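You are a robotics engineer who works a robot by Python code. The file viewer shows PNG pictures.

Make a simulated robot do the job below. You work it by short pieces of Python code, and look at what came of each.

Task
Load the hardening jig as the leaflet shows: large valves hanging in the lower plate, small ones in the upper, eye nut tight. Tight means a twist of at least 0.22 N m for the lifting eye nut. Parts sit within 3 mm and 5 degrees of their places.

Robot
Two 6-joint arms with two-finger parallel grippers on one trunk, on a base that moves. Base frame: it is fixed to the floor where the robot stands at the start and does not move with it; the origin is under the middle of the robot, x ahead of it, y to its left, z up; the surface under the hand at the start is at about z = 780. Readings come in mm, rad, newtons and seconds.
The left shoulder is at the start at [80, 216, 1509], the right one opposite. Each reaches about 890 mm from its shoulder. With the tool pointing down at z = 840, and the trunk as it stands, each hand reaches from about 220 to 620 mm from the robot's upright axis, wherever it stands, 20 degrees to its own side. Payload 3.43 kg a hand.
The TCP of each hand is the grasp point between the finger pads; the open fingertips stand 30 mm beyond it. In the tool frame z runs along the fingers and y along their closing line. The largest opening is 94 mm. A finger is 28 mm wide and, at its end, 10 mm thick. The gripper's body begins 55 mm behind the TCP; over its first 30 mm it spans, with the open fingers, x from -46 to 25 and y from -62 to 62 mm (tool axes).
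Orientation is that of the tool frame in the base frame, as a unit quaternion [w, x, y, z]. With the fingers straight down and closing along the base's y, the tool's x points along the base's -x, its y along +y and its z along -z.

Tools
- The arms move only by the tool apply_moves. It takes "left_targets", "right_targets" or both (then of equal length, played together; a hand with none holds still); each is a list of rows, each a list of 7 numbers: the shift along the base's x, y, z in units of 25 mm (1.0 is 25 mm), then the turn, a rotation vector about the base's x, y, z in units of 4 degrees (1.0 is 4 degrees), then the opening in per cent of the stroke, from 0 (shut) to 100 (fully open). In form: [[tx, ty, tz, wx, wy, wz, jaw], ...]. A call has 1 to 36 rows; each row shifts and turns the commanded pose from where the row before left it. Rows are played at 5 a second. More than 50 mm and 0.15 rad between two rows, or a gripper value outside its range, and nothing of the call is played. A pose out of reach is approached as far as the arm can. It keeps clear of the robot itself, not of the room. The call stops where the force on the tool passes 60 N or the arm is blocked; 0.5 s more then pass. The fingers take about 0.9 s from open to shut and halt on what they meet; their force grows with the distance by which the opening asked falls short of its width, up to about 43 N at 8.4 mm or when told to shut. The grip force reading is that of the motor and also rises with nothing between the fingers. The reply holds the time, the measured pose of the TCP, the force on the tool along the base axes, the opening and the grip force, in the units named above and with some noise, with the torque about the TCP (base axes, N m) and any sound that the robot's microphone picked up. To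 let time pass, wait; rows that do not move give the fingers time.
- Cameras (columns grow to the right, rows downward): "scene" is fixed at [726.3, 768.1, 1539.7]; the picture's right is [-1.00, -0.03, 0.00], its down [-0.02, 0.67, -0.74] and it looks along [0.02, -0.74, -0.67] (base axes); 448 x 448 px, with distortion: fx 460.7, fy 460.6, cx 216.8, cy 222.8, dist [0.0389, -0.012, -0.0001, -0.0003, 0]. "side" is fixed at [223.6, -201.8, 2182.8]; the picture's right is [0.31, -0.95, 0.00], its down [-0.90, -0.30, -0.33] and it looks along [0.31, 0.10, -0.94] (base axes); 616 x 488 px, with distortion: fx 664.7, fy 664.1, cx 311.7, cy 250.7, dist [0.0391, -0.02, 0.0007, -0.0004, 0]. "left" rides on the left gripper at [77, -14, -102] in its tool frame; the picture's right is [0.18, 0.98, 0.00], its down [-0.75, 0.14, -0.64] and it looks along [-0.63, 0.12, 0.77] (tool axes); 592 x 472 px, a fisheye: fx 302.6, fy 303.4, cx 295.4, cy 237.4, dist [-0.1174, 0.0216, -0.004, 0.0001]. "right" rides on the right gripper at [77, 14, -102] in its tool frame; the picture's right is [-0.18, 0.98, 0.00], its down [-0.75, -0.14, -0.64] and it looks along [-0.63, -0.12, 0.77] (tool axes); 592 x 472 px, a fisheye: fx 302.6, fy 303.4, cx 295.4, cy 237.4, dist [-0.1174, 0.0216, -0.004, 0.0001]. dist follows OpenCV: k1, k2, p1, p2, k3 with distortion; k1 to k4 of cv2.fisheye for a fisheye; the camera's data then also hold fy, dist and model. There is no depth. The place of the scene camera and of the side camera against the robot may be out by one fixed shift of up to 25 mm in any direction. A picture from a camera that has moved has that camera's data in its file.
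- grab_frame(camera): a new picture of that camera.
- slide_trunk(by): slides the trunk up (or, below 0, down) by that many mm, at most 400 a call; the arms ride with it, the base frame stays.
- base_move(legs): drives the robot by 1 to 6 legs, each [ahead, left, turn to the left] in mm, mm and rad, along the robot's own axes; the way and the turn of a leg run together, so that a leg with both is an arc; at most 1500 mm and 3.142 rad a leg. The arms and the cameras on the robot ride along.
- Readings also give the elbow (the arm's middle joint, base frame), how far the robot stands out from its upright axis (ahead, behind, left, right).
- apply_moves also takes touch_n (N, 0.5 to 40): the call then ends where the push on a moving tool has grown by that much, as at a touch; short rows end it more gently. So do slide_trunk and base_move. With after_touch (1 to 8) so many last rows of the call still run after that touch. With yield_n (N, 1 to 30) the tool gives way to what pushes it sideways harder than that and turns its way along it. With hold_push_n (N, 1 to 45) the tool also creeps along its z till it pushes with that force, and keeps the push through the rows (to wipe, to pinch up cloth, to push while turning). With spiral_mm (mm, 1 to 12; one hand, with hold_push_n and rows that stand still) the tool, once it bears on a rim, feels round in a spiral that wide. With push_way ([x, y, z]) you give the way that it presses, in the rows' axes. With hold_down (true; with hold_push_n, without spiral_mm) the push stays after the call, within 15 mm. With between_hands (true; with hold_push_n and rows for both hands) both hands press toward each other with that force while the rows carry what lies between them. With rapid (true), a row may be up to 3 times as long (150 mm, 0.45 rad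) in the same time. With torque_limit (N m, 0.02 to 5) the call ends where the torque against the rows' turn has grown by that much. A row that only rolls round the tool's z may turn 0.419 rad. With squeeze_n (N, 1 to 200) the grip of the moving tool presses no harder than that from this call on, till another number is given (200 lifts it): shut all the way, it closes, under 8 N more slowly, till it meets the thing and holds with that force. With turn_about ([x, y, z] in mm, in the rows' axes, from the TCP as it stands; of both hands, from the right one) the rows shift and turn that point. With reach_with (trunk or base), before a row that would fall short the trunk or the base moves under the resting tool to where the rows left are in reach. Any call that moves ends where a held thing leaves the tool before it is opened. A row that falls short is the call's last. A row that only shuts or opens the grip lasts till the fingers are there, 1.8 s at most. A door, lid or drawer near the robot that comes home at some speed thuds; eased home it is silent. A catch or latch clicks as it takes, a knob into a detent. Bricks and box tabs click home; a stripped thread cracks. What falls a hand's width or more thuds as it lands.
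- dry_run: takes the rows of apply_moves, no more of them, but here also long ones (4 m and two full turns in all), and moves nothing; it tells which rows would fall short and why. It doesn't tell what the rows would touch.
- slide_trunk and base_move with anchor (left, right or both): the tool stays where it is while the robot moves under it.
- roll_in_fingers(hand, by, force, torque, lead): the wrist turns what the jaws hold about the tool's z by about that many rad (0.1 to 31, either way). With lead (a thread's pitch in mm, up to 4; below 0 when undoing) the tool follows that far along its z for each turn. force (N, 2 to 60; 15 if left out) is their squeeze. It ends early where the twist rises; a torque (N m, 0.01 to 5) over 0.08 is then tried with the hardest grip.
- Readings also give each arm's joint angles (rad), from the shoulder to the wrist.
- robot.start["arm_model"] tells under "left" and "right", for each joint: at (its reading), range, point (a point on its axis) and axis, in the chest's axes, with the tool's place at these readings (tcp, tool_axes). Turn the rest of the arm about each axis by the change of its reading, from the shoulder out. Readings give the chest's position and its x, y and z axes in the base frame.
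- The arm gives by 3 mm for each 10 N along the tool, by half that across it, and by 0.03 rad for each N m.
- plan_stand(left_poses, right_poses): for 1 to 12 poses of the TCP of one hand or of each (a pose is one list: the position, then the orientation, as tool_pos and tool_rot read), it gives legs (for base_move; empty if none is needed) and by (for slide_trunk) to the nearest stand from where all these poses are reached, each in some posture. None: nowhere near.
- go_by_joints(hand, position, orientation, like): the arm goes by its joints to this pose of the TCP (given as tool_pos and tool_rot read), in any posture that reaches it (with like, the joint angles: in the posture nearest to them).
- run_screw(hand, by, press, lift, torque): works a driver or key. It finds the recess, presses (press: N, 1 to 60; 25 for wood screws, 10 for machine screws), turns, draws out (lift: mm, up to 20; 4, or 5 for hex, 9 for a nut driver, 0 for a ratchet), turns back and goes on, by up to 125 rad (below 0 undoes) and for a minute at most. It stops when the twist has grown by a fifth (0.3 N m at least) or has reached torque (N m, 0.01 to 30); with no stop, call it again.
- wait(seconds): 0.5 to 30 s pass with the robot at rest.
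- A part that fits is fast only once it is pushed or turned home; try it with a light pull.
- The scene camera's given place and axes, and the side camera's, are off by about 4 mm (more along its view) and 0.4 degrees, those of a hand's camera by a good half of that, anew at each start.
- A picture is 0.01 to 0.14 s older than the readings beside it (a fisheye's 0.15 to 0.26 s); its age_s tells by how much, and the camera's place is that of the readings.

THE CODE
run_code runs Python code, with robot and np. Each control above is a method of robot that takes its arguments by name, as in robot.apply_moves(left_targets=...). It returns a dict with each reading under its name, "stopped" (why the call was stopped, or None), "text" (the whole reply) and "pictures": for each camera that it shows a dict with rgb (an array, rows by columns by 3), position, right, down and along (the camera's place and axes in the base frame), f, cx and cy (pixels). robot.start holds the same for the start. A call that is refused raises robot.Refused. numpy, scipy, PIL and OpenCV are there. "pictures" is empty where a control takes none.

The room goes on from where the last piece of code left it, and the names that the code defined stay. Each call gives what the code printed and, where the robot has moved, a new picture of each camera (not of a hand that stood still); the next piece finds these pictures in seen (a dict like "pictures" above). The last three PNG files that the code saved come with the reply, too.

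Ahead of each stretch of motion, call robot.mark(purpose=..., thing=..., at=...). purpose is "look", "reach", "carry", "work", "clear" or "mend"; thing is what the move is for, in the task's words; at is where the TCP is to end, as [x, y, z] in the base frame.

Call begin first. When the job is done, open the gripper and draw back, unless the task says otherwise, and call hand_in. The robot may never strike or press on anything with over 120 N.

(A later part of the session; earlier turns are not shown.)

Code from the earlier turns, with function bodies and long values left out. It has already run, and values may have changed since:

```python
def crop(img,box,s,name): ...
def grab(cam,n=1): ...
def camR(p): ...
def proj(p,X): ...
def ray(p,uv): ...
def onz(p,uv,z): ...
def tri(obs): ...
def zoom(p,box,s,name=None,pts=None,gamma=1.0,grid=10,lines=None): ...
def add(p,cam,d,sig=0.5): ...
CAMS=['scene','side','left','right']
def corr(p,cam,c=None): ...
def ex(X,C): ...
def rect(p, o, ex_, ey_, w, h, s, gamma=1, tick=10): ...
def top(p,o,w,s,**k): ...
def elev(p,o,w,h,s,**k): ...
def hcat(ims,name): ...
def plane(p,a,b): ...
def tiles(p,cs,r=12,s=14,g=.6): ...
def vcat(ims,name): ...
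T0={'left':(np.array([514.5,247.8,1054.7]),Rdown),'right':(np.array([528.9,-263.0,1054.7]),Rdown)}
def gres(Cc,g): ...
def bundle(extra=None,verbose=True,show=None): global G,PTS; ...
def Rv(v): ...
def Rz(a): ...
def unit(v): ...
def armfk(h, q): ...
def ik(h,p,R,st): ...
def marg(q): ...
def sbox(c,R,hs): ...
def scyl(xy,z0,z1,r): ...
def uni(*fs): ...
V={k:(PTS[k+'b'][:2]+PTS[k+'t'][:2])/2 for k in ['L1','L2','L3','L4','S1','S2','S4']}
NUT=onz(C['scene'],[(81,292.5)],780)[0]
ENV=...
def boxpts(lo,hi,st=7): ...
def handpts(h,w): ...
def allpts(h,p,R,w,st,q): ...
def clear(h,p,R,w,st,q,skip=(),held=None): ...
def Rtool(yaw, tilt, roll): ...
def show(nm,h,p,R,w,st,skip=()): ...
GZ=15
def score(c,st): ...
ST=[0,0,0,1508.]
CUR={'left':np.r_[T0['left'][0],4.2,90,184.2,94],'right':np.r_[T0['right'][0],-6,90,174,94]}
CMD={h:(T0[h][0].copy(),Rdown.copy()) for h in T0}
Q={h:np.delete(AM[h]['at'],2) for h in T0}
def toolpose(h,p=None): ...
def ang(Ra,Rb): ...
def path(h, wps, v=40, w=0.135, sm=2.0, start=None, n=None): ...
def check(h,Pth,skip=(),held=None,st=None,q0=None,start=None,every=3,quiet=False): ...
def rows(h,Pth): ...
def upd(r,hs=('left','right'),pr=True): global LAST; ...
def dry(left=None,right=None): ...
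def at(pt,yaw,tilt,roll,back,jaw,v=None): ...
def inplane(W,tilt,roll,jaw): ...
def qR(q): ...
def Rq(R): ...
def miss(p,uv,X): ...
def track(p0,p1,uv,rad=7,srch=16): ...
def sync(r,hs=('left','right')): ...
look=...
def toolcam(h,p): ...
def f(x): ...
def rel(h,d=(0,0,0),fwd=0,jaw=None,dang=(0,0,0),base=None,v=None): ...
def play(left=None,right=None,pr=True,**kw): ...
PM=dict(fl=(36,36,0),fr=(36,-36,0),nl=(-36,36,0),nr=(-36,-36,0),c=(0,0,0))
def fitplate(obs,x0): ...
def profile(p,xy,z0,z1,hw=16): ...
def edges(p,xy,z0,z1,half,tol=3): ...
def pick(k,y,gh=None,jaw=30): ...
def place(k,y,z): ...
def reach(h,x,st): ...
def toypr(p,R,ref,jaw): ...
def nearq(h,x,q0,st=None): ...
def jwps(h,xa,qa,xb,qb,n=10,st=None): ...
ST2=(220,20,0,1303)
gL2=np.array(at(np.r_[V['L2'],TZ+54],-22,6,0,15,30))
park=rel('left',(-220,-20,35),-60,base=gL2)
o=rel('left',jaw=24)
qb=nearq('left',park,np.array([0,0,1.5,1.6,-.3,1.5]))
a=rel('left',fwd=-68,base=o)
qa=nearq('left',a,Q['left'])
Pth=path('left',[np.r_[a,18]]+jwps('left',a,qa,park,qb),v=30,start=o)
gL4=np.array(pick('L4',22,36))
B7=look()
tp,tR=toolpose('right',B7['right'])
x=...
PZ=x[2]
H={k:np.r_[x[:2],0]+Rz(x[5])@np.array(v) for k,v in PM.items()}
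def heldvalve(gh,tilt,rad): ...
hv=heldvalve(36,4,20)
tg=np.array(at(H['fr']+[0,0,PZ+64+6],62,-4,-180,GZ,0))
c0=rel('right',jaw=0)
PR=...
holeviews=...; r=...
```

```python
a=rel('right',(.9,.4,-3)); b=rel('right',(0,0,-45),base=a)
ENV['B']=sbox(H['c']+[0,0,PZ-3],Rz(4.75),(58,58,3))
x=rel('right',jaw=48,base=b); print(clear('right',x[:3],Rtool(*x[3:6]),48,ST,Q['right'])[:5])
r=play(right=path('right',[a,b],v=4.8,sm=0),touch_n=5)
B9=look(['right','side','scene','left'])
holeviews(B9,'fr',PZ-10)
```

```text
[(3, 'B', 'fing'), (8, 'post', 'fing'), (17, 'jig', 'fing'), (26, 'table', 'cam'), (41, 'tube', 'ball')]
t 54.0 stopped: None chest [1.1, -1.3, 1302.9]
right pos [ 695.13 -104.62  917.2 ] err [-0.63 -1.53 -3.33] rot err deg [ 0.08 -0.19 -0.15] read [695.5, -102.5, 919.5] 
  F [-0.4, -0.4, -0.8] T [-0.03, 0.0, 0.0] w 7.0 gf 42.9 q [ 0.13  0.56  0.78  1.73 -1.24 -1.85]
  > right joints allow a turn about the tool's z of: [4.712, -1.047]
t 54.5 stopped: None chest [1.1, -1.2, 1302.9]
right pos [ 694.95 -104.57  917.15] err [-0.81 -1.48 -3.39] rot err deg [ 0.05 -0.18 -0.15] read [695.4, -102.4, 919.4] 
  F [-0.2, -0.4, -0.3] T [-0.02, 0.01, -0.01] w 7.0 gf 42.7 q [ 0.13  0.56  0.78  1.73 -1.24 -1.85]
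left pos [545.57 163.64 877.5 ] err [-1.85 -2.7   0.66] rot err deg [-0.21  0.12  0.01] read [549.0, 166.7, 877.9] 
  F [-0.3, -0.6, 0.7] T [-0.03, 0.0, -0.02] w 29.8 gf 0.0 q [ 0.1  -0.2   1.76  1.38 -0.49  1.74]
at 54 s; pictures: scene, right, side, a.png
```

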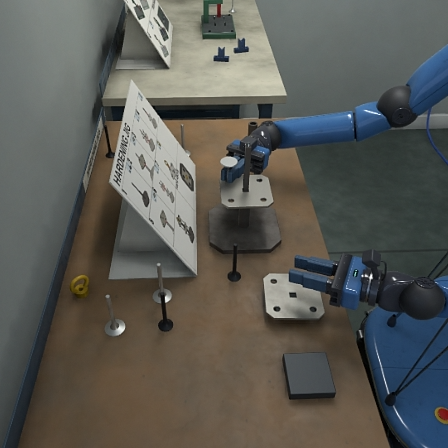

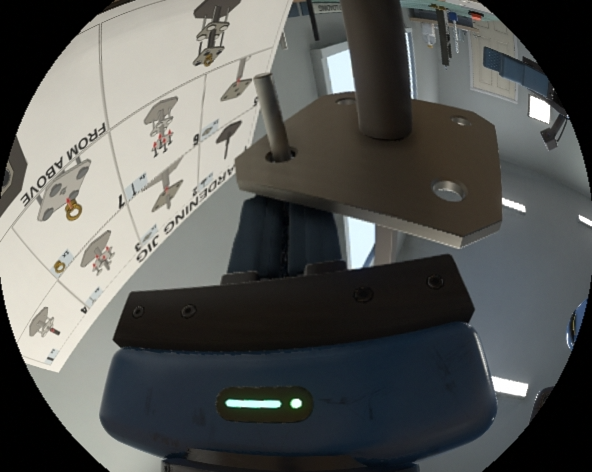

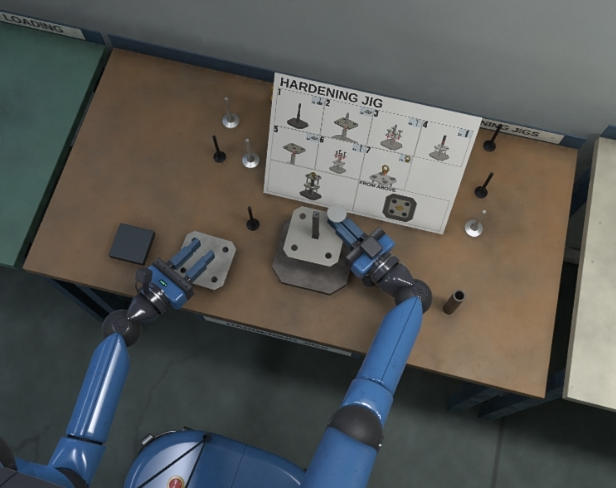

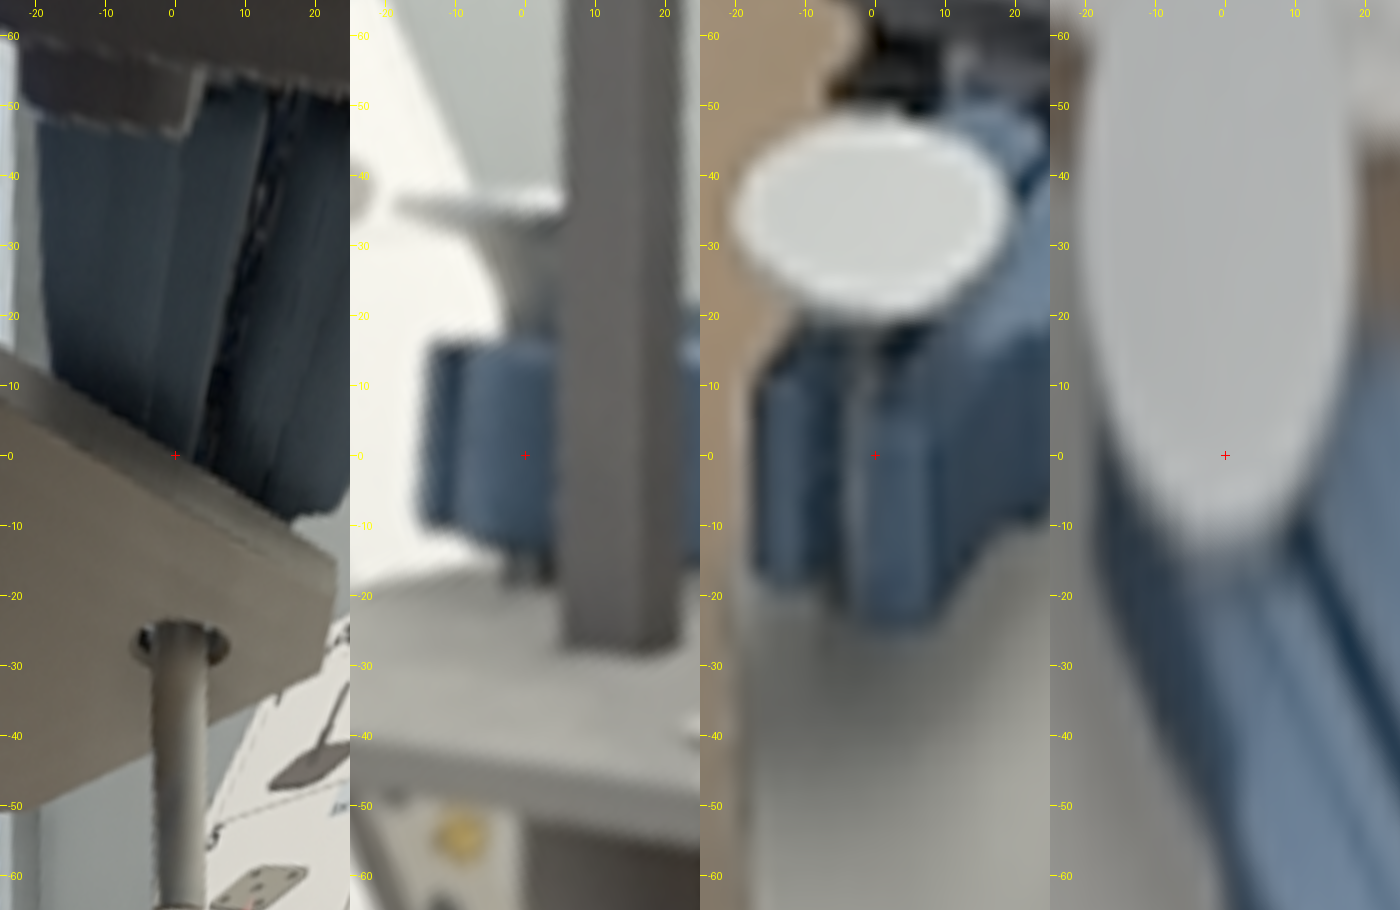

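```python
robot.mark(purpose='clear',thing='large valve',at=CUR['right'][:3].tolist())
r=play(right=[rel('right',jaw=j) for j in (13,19,25,31,36,41,46)],pr=False); print(r['text'])
B10=look(['right','side','scene','left'])
holeviews(B10,'fr',PZ-60)
```

```text
clock: 56.5
left_tool_pos: [548.8, 166.8, 878.0]
left_tool_rot: [0.13, 0.729, -0.141, 0.657]
left_force: [-0.4, 0.2, 0.6]
left_mean force: [-0.09, 0.14, -0.05]
left_torque: [-0.01, -0.02, 0.01]
left_grip_width: 29.8
left_finger_force: 0.1
left_joint angles: [0.099, -0.202, 0.0, 1.759, 1.375, -0.49, 1.742]
left_elbow: [42.0, 214.1, 940.2]
right_tool_pos: [695.1, -102.8, 919.4]
right_tool_rot: [0.627, -0.35, 0.586, 0.375]
right_force: [0.1, 0.3, 0.1]
right_mean force: [0.05, 0.04, -0.7]
right_torque: [0.0, -0.01, 0.0]
right_grip_width: 45.5
right_finger_force: 0.1
right_joint angles: [0.131, 0.555, 0.0, 0.785, 1.726, -1.239, -1.841]
right_elbow: [301.8, -244.5, 1014.7]
right joints allow a turn about the tool's z of: [4.712, -1.047]
trunk travel left (down, up): [-635.0, 205.0]
robot x, y, heading: [1.2, 2.5, -0.001]
stands out: [739.0, 332.0, 304.0, 341.0]
chest position: [0.8, -1.2, 1302.9]
chest axes: [[1.0, 0.0, -0.0002], [0.0, 1.0, 0.0], [0.0002, 0.0, 1.0]]
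t 57.0 stopped: None chest [0.8, -1.2, 1302.9]
right pos [ 696.36 -102.8   919.19] err [ 0.59  0.29 -1.35] rot err deg [-0.07  0.02 -0.24] read [695.1, -102.8, 919.3] 
  F [0.7, 0.4, 0.1] T [-0.01, 0.01, 0.02] w 45.5 gf 0.2 q [ 0.13  0.56  0.79  1.73 -1.24 -1.84]
left pos [545.49 163.63 877.62] err [-1.94 -2.7   0.78] rot err deg [-0.21  0.11  0.01] read [548.8, 166.7, 878.0] 
  F [-0.1, 0.5, -0.1] T [-0.01, -0.01, 0.01] w 29.8 gf 0.1 q [ 0.1  -0.2   1.76  1.38 -0.49  1.74]
at 57 s; pictures: scene, right, side, a.png
```

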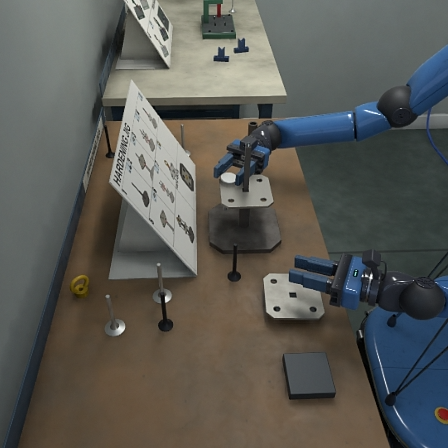

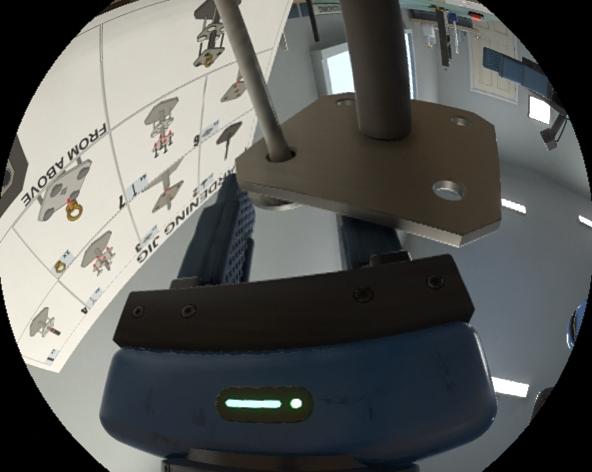

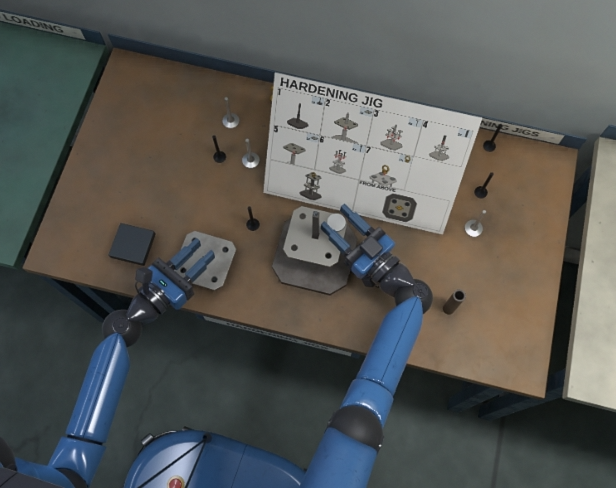

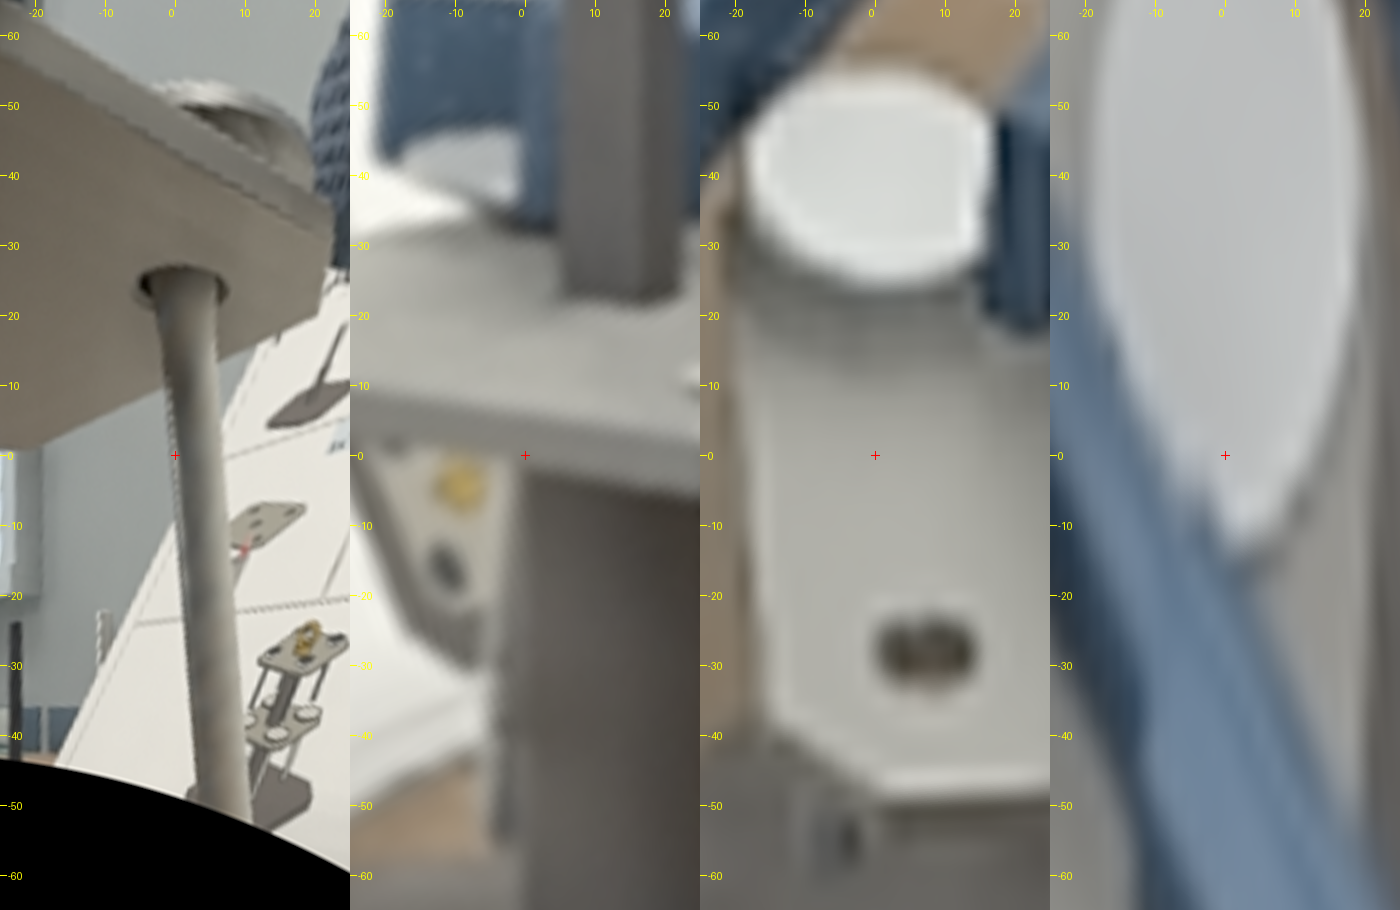

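```python
ims=[]
for i in range(3):
    robot.wait(seconds=.6)
    for c in ('right','left'): ims.append(elev(corr(grab(c,3),c),H['fr']+[0,0,PZ-35],36,120,7,gamma=.7))
hcat(ims,'a.png')
```

```text
at 59 s; pictures: scene, side, a.png
```

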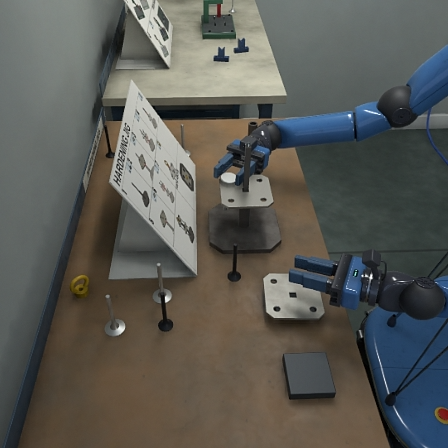

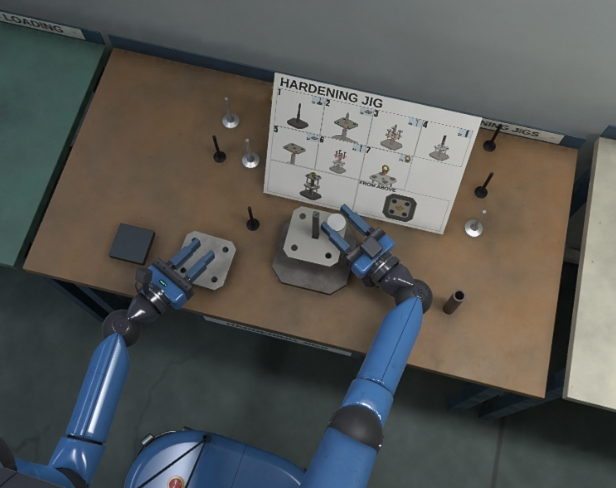

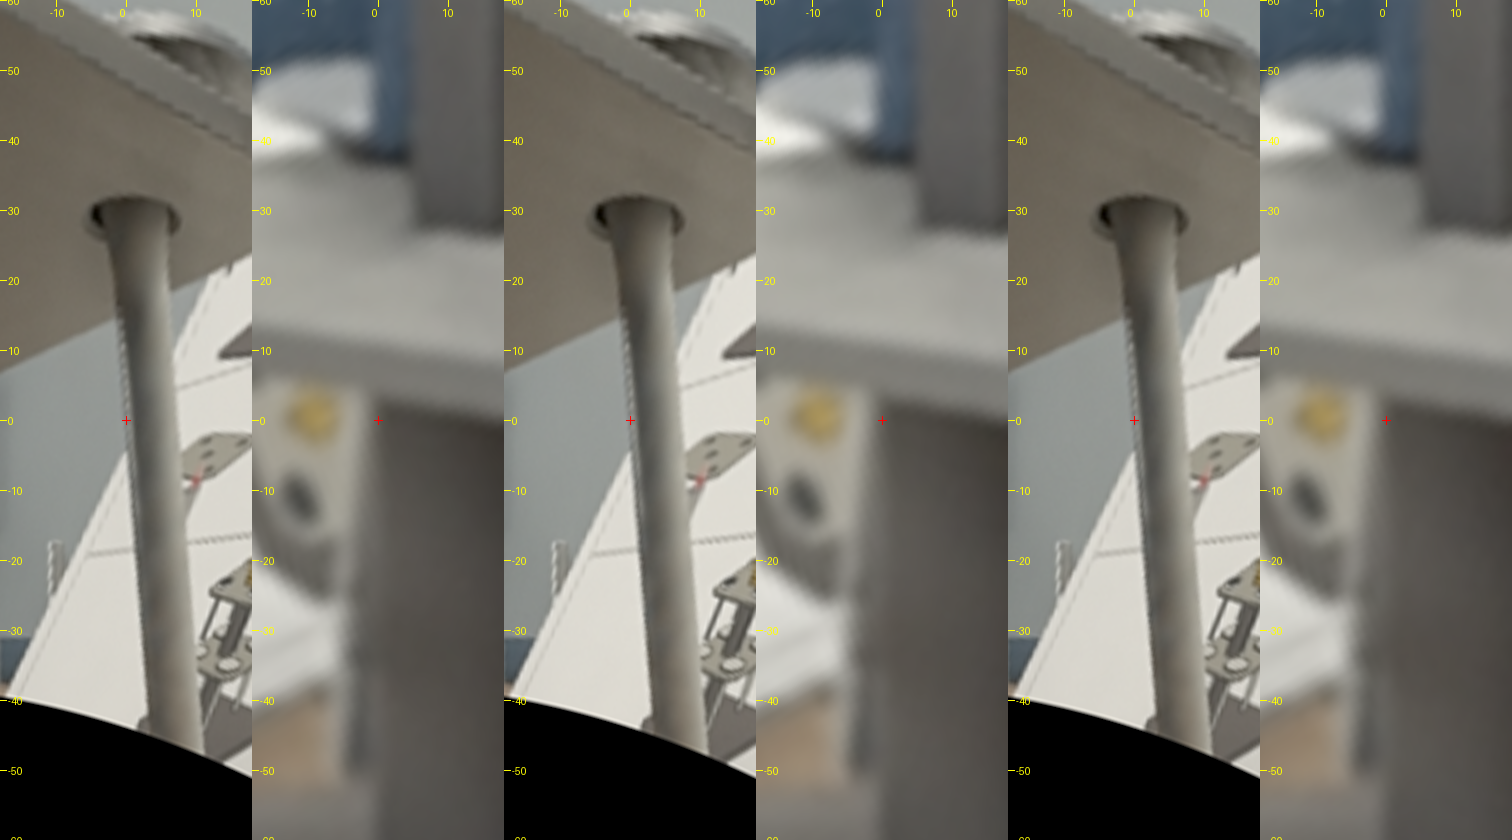

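```python
def gp(h,x=None):
    x=CUR[h] if x is None else x; return x[:3]+GZ*Rtool(*x[3:6])[:,2]
g=gp('right'); y=CUR['right'][3]
a=at(g+[0,0,9],y,0,-180,19,46); b=at(g+[0,0,9],y,0,-180,19,16); c=at(g+[0,0,-1],y,0,-180,19,16)
robot.mark(purpose='work',thing='large valve',at=[float(v) for v in c[:3]])
r=play(right=np.r_[path('right',[a],v=5,sm=0),[b]],pr=False)
r=play(right=path('right',[c],v=1.0,sm=0),touch_n=3)
B11=look(['right','left'])
hcat([elev(B11[c],H['fr']+[0,0,PZ-25],50,140,7,gamma=.7) for c in B11],'a.png')
```

```text
t 62.9 stopped: None chest [0.4, -1.2, 1302.9]
right pos [ 691.99 -107.74  917.59] err [-1.88 -1.09 -2.99] rot err deg [ 0.27 -0.29 -0.06] read [691.9, -107.3, 920.2] 
  F [0.0, -0.1, 2.6] T [0.03, -0.02, -0.01] w 15.7 gf 0.2 q [ 0.14  0.53  0.87  1.64 -1.23 -1.75]
  > right joints allow a turn about the tool's z of: [4.712, -1.222]
t 63.4 stopped: None chest [0.4, -1.1, 1302.9]
right pos [ 692.01 -107.74  917.48] err [-1.86 -1.09 -3.1 ] rot err deg [ 0.27 -0.28 -0.07] read [691.9, -107.3, 920.1] 
  F [-0.9, 0.3, 2.2] T [0.04, 0.0, 0.02] w 15.7 gf 0.1 q [ 0.14  0.53  0.87  1.64 -1.23 -1.75]
left pos [545.22 163.74 877.84] err [-2.21 -2.6   1.  ] rot err deg [-0.21  0.09  0.02] read [548.6, 166.8, 878.1] 
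  F [-0.7, 0.4, 0.2] T [0.03, -0.01, -0.01] w 29.8 gf 0.0 q [ 0.1  -0.2   1.76  1.38 -0.49  1.74]
at 63 s; pictures: scene, right, side, a.png
```

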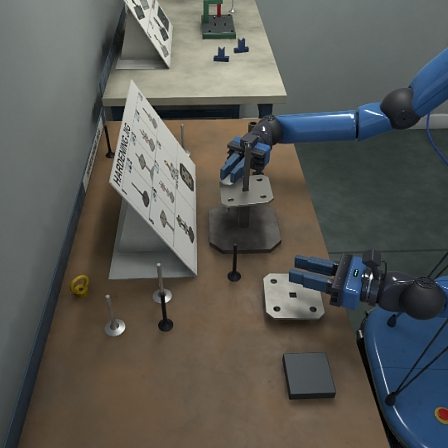

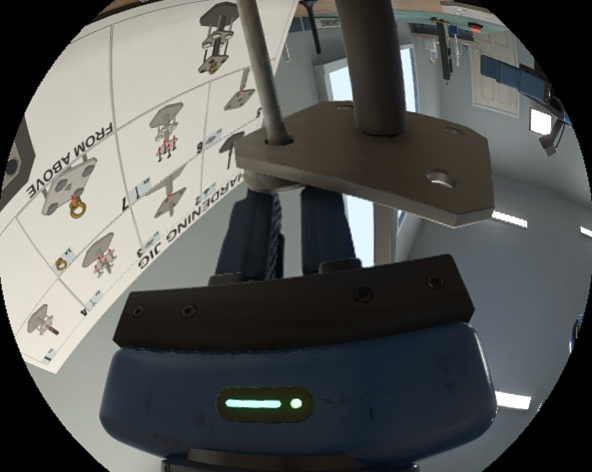

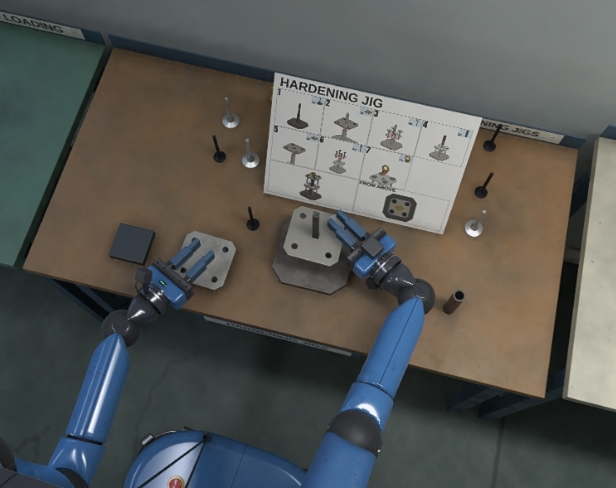

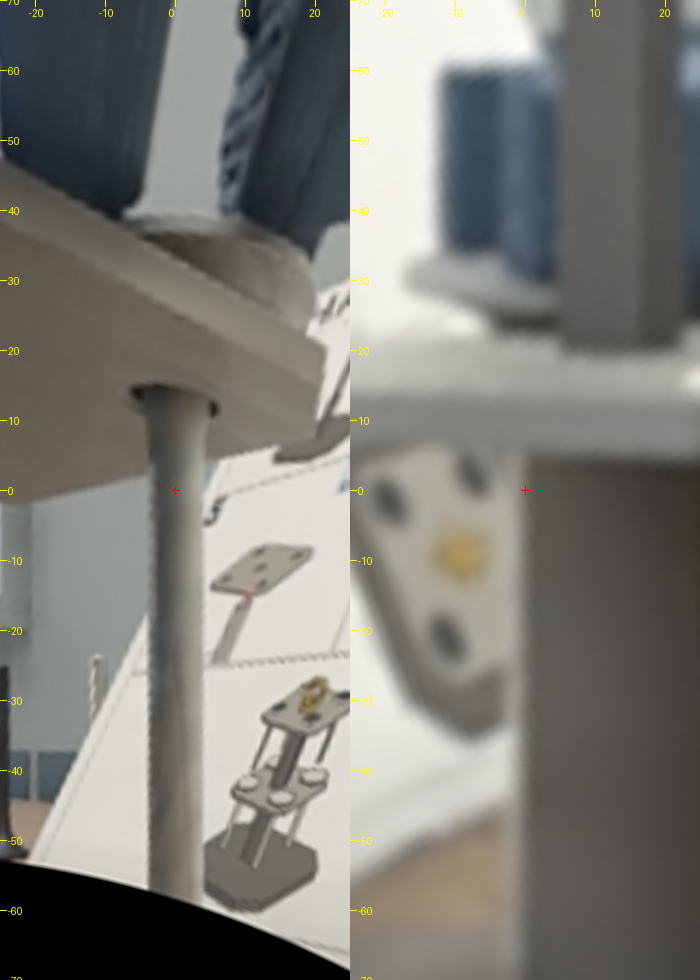

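```python
robot.mark(purpose='clear',thing='large valve',at=rel('right',(0,0,9))[:3].tolist())
r=play(right=path('right',[rel('right',(0,0,9))],v=1.0,sm=0),pr=False)
B12=look(['right','left','scene'])
hcat([elev(B12[c],H['fr']+[0,0,PZ-35],50,140,7,gamma=.7) for c in B12],'a.png')
```

```text
t 66.0 stopped: None chest [0.9, -1.2, 1302.9]
right pos [ 693.68 -106.81  925.27] err [-0.19 -0.15 -4.31] rot err deg [ 0.13 -0.27 -0.11] read [693.9, -108.2, 928.5] 
  F [-0.2, 0.4, 0.5] T [0.02, 0.01, -0.01] w 15.6 gf 0.1 q [ 0.14  0.52  0.92  1.62 -1.22 -1.71]
left pos [545.48 163.64 877.61] err [-1.94 -2.7   0.77] rot err deg [-0.21  0.11  0.01] read [548.9, 166.7, 878.0] 
  F [0.6, 0.6, 0.3] T [-0.01, 0.04, -0.02] w 29.8 gf 0.2 q [ 0.1  -0.2   1.76  1.38 -0.49  1.74]
at 66 s; pictures: scene, right, side, a.png
```

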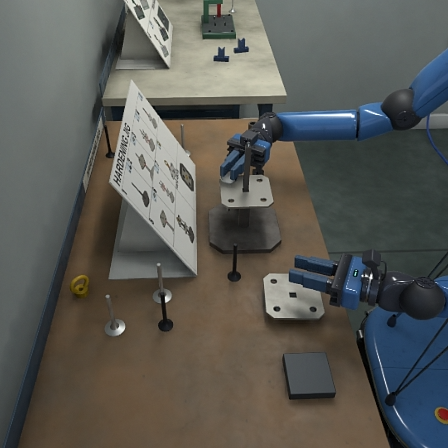

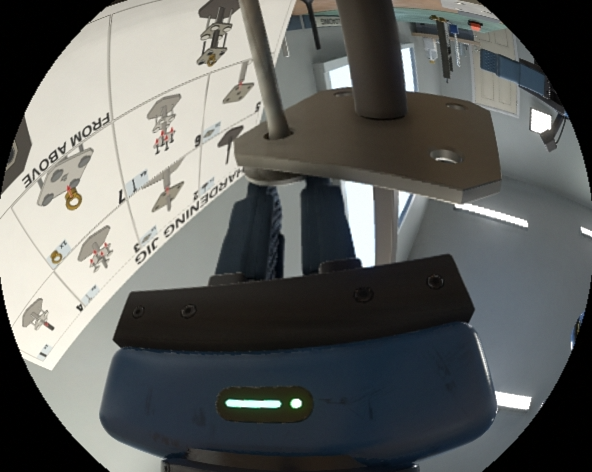

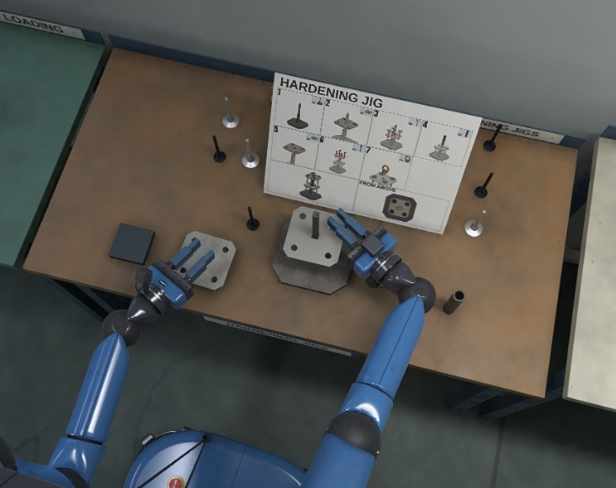

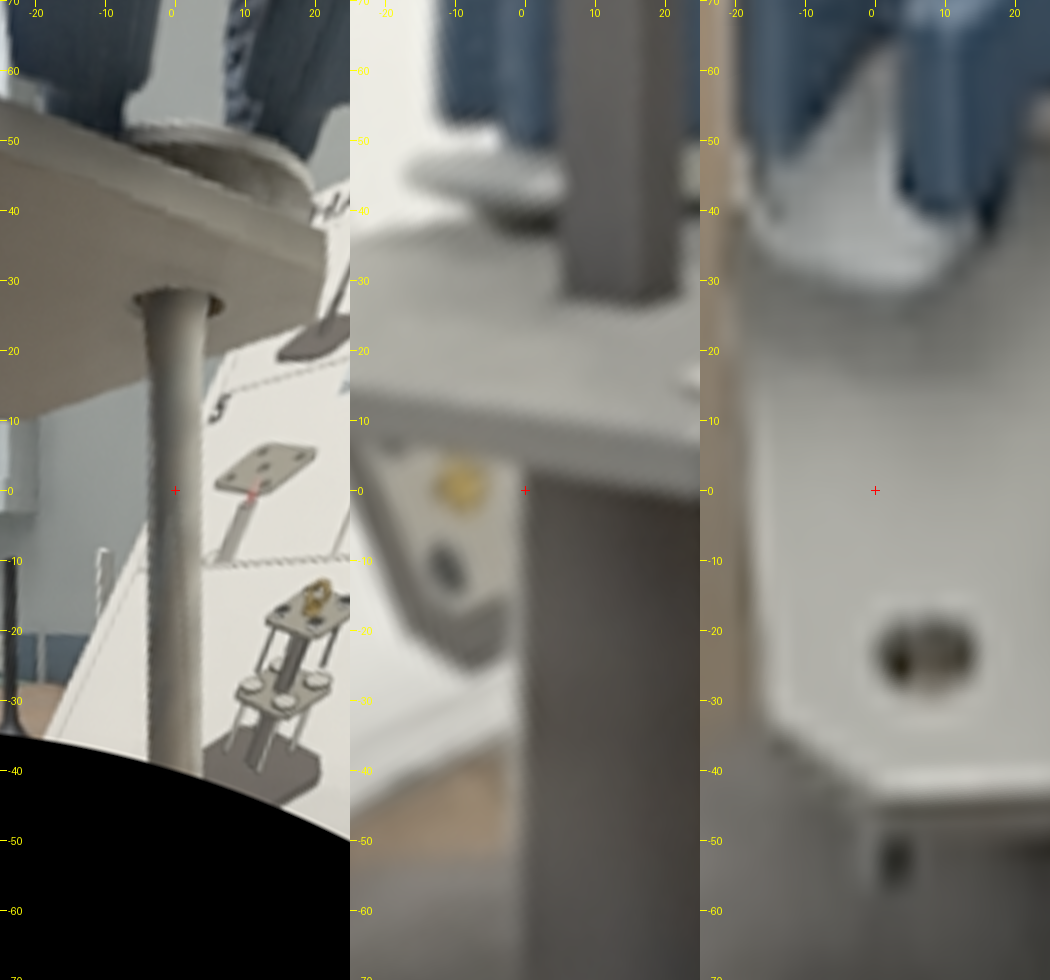

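```python
def hung(k,z,rad): return uni(scyl(H[k],z,z+10.5,rad),scyl(H[k],z-90,z,4))
ENV['v_fr']=hung('fr',PZ,19.5)
gL3=np.array(pick('L3',28))
show('L3','right',gL3[:3],Rtool(*gL3[3:6]),30,ST2,('L3',))
parkR=rel('right',(-220,-20,118),-50,base=gL3)
PR=path('right',[rel('right',(0,0,14),-60,v=25),parkR],sm=3)
qR_=check('right',PR,quiet=True); dry(right=PR)
for t in np.linspace(0,1,6): print(clear('right',parkR[:3]+t*np.array([220,20,0]),Rtool(*parkR[3:6]),30,(220*t,20*t,0,1303),qR_)[:3])
```

```text
L3 [ 822. -386.  829.] [[0.7, 0.33, 0.94, 1.62, -1.18, 1.27], [0.7, 0.33, 0.94, -1.52, 1.18, -1.87]] [(7, 'table', 'box'), (26, 'tube', 'fore'), (34, 'leaf', 'fing')]
right 30 rows; joint margin 0.68 max dq 0.14 closest [(5, 'v_fr', 'fing', 0), (15, 'B', 'fing', 0), (24, 'post', 'fing', 0), (31, 'jig', 'fing', 0), (33, 'tube', 'body', 12)]
every row is in reach
[(70, 'tube', 'fing'), (129, 'table', 'box'), (249, 'L3', 'fing')]
[(45, 'tube', 'fing'), (129, 'table', 'box'), (207, 'L3', 'fing')]
[(45, 'tube', 'fing'), (129, 'table', 'box'), (165, 'L3', 'fing')]
[(43, 'tube', 'box'), (126, 'L3', 'fing'), (129, 'table', 'box')]
[(44, 'tube', 'body'), (91, 'L3', 'fing'), (125, 'table', 'fore')]
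[(57, 'tube', 'body'), (65, 'L3', 'fing'), (98, 'leaf', 'fing')]
at 66 s; pictures: scene, side
```

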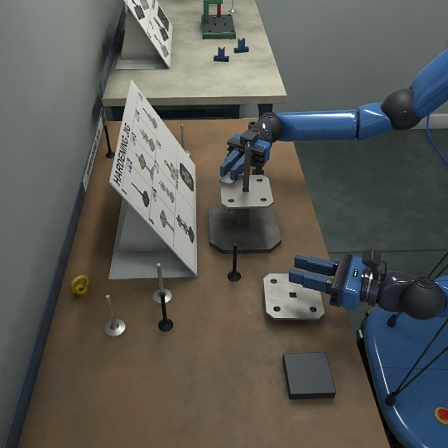

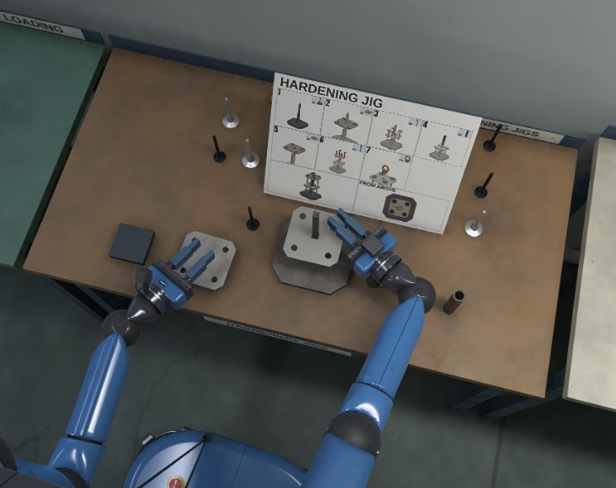

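```python
robot.mark(purpose='reach',thing='large valve',at=parkR[:3].tolist())
r=play(right=PR,pr=False); print(r['stopped'])
pb={h:np.array(r[h+'_tool_pos']) for h in T0}
robot.mark(purpose='reach',thing='large valve',at=(CUR['left'][:3]+[220,20,0]).tolist())
r=robot.base_move(legs=[[220,20,0]]); print(r['text'])
r=robot.wait(seconds=.5)
for h in T0: print(h,np.array(r[h+'_tool_pos'])-pb[h])
print(r['chest position'],r['chest axes'],r['robot x, y, heading'])
```

```text
None
clock: 75.3
left_tool_pos: [766.6, 187.9, 876.9]
left_tool_rot: [0.13, 0.73, -0.141, 0.656]
left_force: [0.1, 0.2, -0.6]
left_torque: [0.0, 0.01, -0.01]
left_grip_width: 29.8
left_finger_force: 0.1
left_joint angles: [0.099, -0.202, 0.0, 1.759, 1.375, -0.49, 1.742]
left_elbow: [260.3, 231.2, 938.5]
right_tool_pos: [777.8, -408.9, 949.4]
right_tool_rot: [-0.165, 0.71, 0.177, 0.661]
right_force: [-0.4, 0.3, -0.5]
right_torque: [0.0, 0.02, 0.01]
right_grip_width: 30.6
right_finger_force: 0.0
right_joint angles: [0.808, 0.204, 0.0, 1.51, 1.459, -1.312, 1.737]
right_elbow: [374.5, -273.4, 959.9]
trunk travel left (down, up): [-635.0, 205.0]
robot x, y, heading: [217.2, 19.3, 0.001]
stands out: [597.0, 380.0, 325.0, 584.0]
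chest position: [220.2, 20.3, 1303.3]
chest axes: [[1.0, 0.0016, -0.0009], [-0.0016, 1.0, 0.0], [0.0009, 0.0, 1.0]]
left [217.3  21.1  -0.8]
right [220.8  20.7  -0.7]
[219.8, 21.1, 1303.3] [[1.0, 0.0016, -0.0004], [-0.0016, 1.0, 0.0001], [0.0004, -0.0001, 1.0]] [217.1, 19.3, 0.001]
at 76 s; pictures: scene, right, left, side
```

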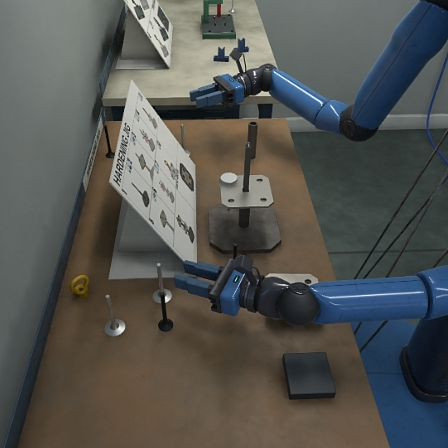

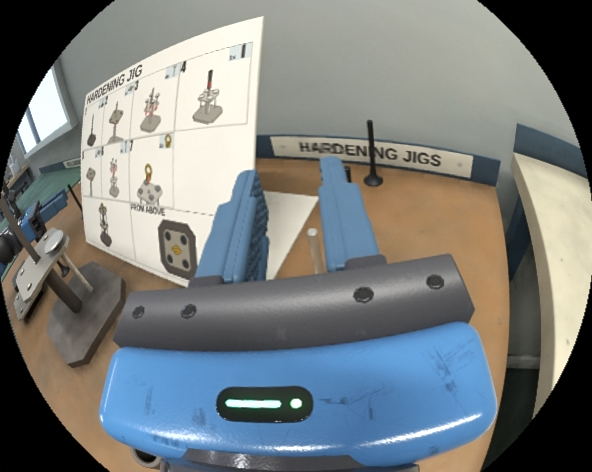

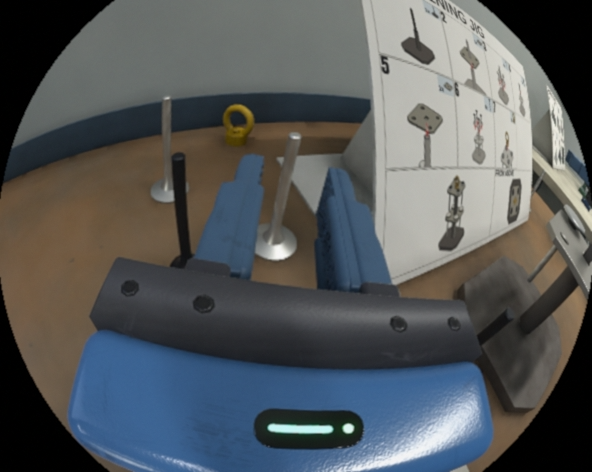

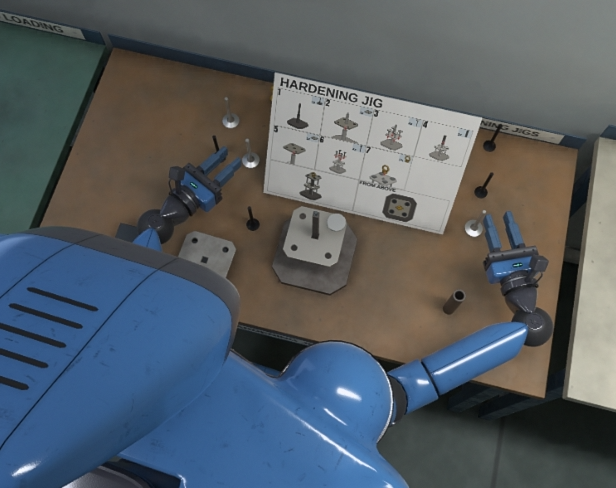

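```python
def shifted(r):
    ST[0],ST[1],ST[3]=r['chest position']; ST[2]=float(np.arctan2(r['chest axes'][0][1],r['chest axes'][0][0]))
    for h in T0:
        p,R=toolpose(h); f=armfk(h,np.delete(r[h+'_joint angles'],2)); pf=Rv([0,0,ST[2]])@f['p']+r['chest position']
        print(h,'cam',p,'read',r[h+'_tool_pos'],'fk',pf)
        CUR[h][:3]=(p+2*np.array(r[h+'_tool_pos'])+pf)/4
        if CUR[h][4]<80: CUR[h][3]=toypr(p,R,CUR[h],0)[3]
        CMD[h]=(CUR[h][:3].copy(),Rtool(*CUR[h][3:6]))
    upd(r,pr=False)
shifted(r)
B13={c:corr(grab(c,6),c) for c in CAMS}
hcat([elev(B13['left'],np.r_[V[k],830],50,130,6,gamma=.7) for k in('L2','L1','S1')]+[elev(B13['left'],np.r_[NUT[:2],810],60,78,10,gamma=.7)],'a.png')
hcat([top(B13['side'],H['c']+[0,0,PZ],130,6,gamma=.7),top(B13['scene'],H['c']+[0,0,PZ],130,6,gamma=.7)],'b.png')
for c,o in (('side',dict(fl=(302.1,215.6),nl=(293.9,247.25),nr=(327.9,255))),('scene',dict(nr=(258.9,179.9),fl=(230.5,200.1),nl=(262.9,199.1)))):
    for k,uv in o.items(): print(c,k,track(B7[c],B13[c],uv,4,3)[0]-uv)
```

```text
left cam [764.96 186.86 878.66] read [766.1, 187.8, 877.2] fk [767.43 188.99 878.4 ]
right cam [ 778.19 -407.99  951.04] read [777.3, -409.0, 949.6] fk [ 777.12 -407.68  950.42]
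side fl [0. 0.]
side nl [-0.2  0. ]
side nr [-0.2  0. ]
scene nr [0.2 0. ]
scene fl [0.  0.2]
scene nl [0.  0.2]
at 76 s; pictures: a.png, b.png
```

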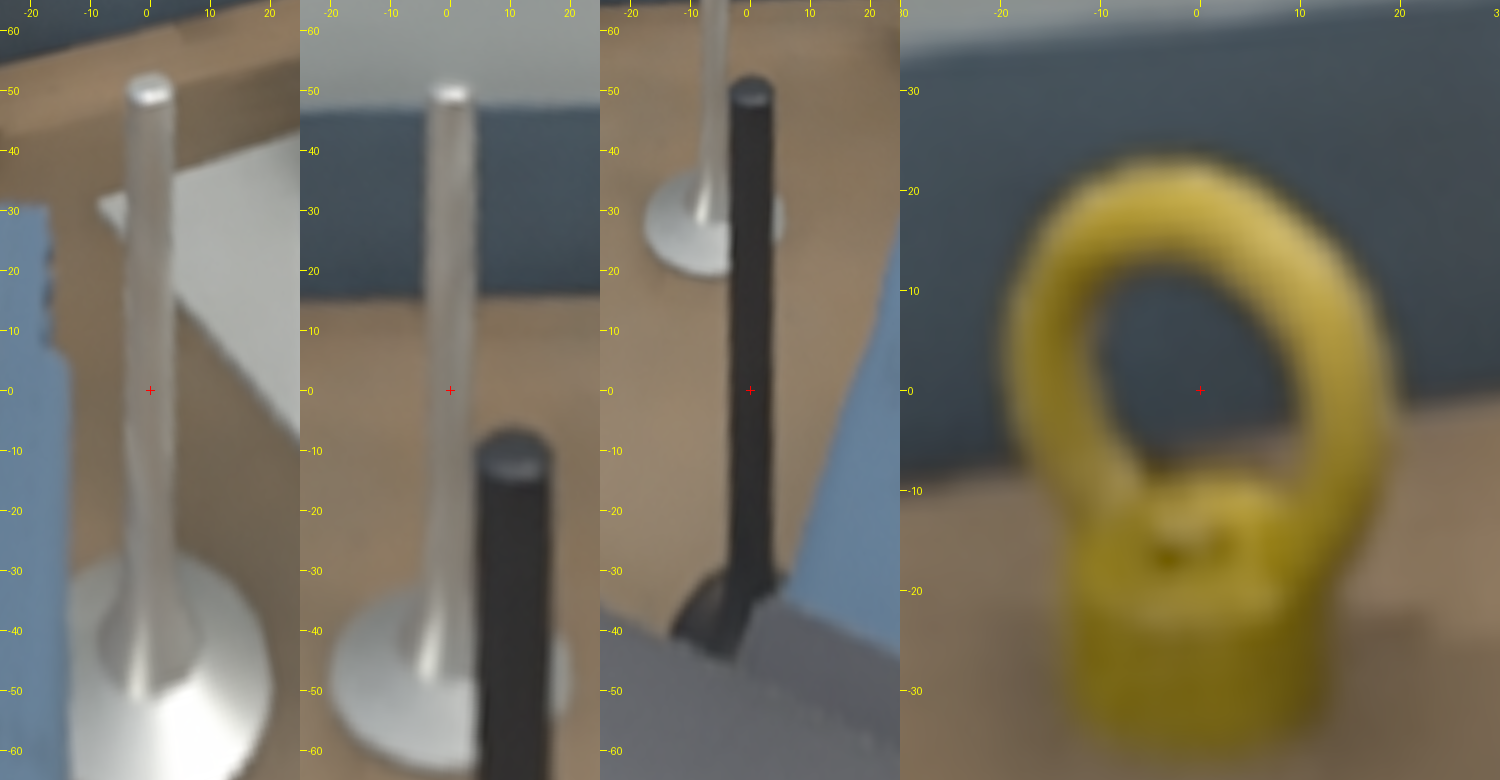

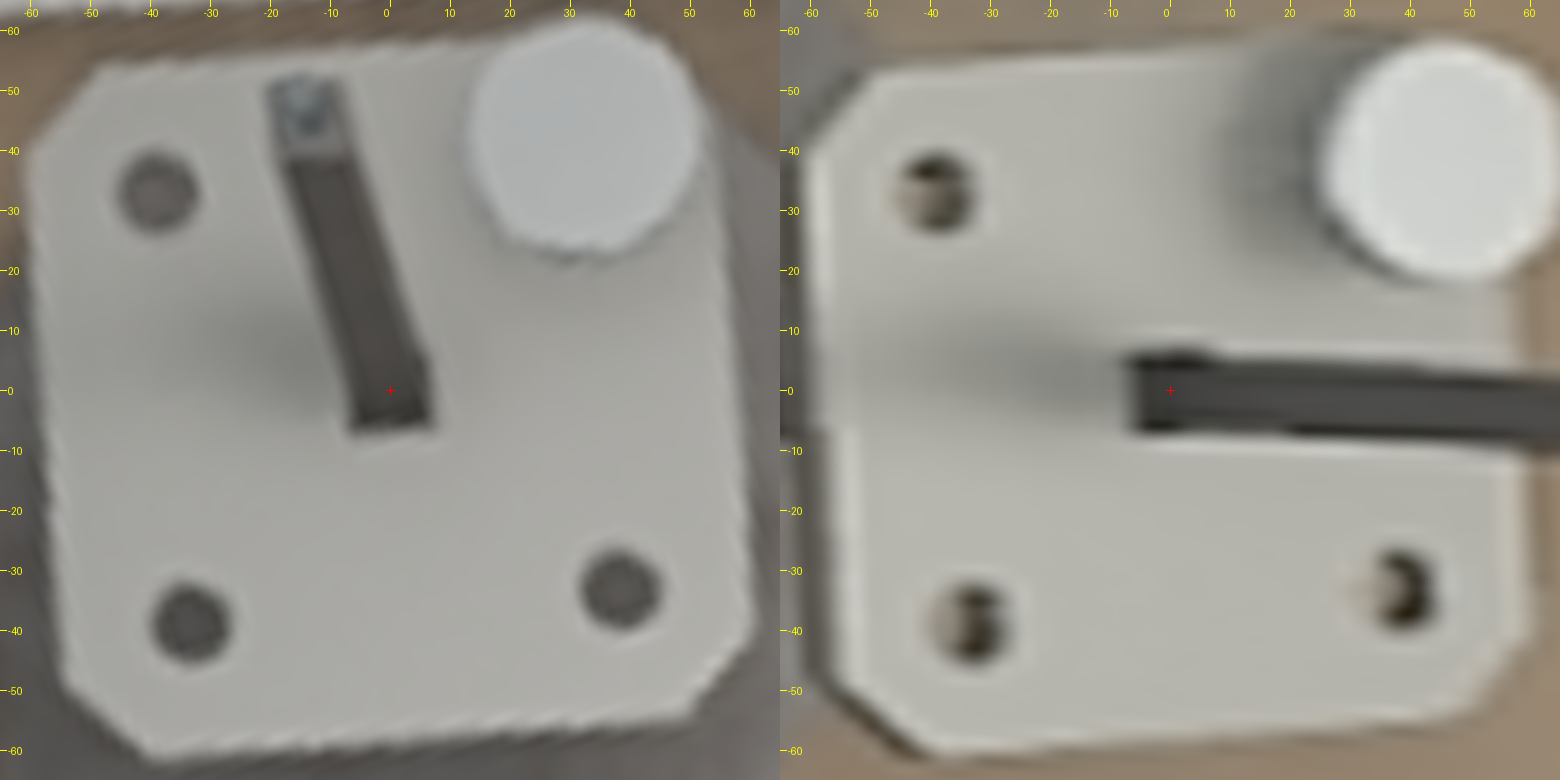

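```python
def vplan(h,k,g,gh,hole,yaw,z,via,pre=32,rad=20,lift=50,appr=None,sm=3):
    # g: grasp pose; returns approach and carry
    g=np.array(g,float); tilt=g[4]; sg=1 if h=='left' else -1
    Pa=path(h,(appr or [])+[rel(h,(0,0,3),fwd=-pre,base=g),np.r_[g,12]],v=30)
    q=check(h,Pa,quiet=True); c0=rel(h,jaw=0,base=g)
    tg=np.array(at(H[hole]+[0,0,z+100-gh+7],yaw,-tilt,180*sg,GZ,0))
    Pc=path(h,[rel(h,(0,0,lift),base=c0,v=22)]+via+[rel(h,(0,0,14),-40,dang=(0,0,-6*sg),base=tg),np.r_[tg,16]],start=c0,sm=sm)
    q=check(h,Pc[2:],start=Pc[1],q0=q,held=heldvalve(gh,tilt,rad),skip=(k,),every=6)
    x=np.array(at(H[hole]+[0,0,z+18+tilt],yaw,-tilt,180*sg,GZ,0)); print('down',clear(h,x[:3],Rtool(*x[3:6]),2*rad+6,ST,nearq(h,x,q),(k,))[:5])
    return Pa,Pc
gL2c=rel('left',(.6,1.1,-.5),base=gL2)
Pa,Pc=vplan('left','L2',gL2c,54,'fl',-48,PZ,[[770,150,955,-32,3,45,0]])
```

```text
left 7 rows; joint margin 0.81 max dq 0.1 closest [(10, 'L2', 'fing', 3), (12, 'A', 'ball', 5), (15, 'table', 'box', 6), (24, 'S1', 'body', 6), (29, 'rA', 'fore', 6)]
0 [823 165 868 -22   6   1   0] [ 0.01 -0.05  1.58  1.41 -0.4   1.69]
6 [778 152 944 -31   3  39   0] [ 0.06 -0.15  1.89  1.23 -0.64  1.27]
12 [737 112 957 -37   0  84   0] [-0.01 -0.23  1.96  1.34 -0.65  0.39]
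18 [698  67 959 -42  -3 129   0] [-0.13 -0.3   1.99  1.48 -0.61 -0.54]
24 [666  20 959 -48  -6 172   0] [-0.28 -0.33  1.98  1.63 -0.55 -1.44]
28 [686  -7 951 -48  -6 180   0] [-0.36 -0.25  1.89  1.66 -0.48 -1.61]
left 29 rows; joint margin 0.57 max dq 0.26 closest [(7, 'B', 'held', 28), (20, 'table', 'held', 0), (23, 'post', 'held', 28), (25, 'S1', 'body', 0), (28, 'S2', 'body', 17)]
down [(1, 'B', 'fing'), (10, 'post', 'fing'), (16, 'jig', 'cam'), (20, 'S2', 'body'), (23, 'v_fr', 'fing')]
at 76 s; pictures: none, as the robot has not moved
```

```python
def vdo(h,k,Pa,Pc,hole,z,name):
    robot.mark(purpose='reach',thing=name,at=Pa[-1][:3].tolist())
    r=play(**{h:Pa},pr=False)
    if r['stopped']: print(r['text']); return
    c0=rel(h,jaw=0); r=play(**{h:[c0]},pr=False); print('grip',r[h+'_grip_width'],r[h+'_finger_force'],r[h+'_force'])
    if not 4<r[h+'_grip_width']<11: return
    ENV.pop(k,None)
    robot.mark(purpose='carry',thing=name,at=[*Pc[-1][:2].tolist(),z+22])
    r=play(**{h:Pc},pr=False); print(r['stopped'],[l for l in r['text'].splitlines() if 'sound' in l or 'heard' in l])
    B=look(); holeviews(B,hole,z); return B
B14=vdo('left','L2',Pa,Pc,'fl',PZ,'large valve')
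```

```text
grip 6.8 43.1 [0.0, -0.2, 3.5]
None []
t 86.4 stopped: None chest [218.1, 19.7, 1304.1]
left pos [687.    -6.15 947.71] err [ 1.06  1.29 -3.3 ] rot err deg [-0.04  0.19 -0.01] read [688.2, -7.2, 948.7] 
  F [-0.5, 0.3, -0.4] T [0.04, 0.0, 0.02] w 6.6 gf 42.9 q [-0.35 -0.24  1.89  1.66 -0.49 -1.61]
right pos [ 778.11 -407.99  951.16] err [0.64 0.43 0.99] rot err deg [-0.13  0.    0.01] read [777.2, -408.6, 949.7] 
  F [-0.5, 0.0, -0.8] T [-0.02, 0.0, 0.0] w 30.6 gf 0.1 q [ 0.81  0.2   1.51  1.46 -1.31  1.74]
at 86 s; pictures: scene, left, side, a.png
```

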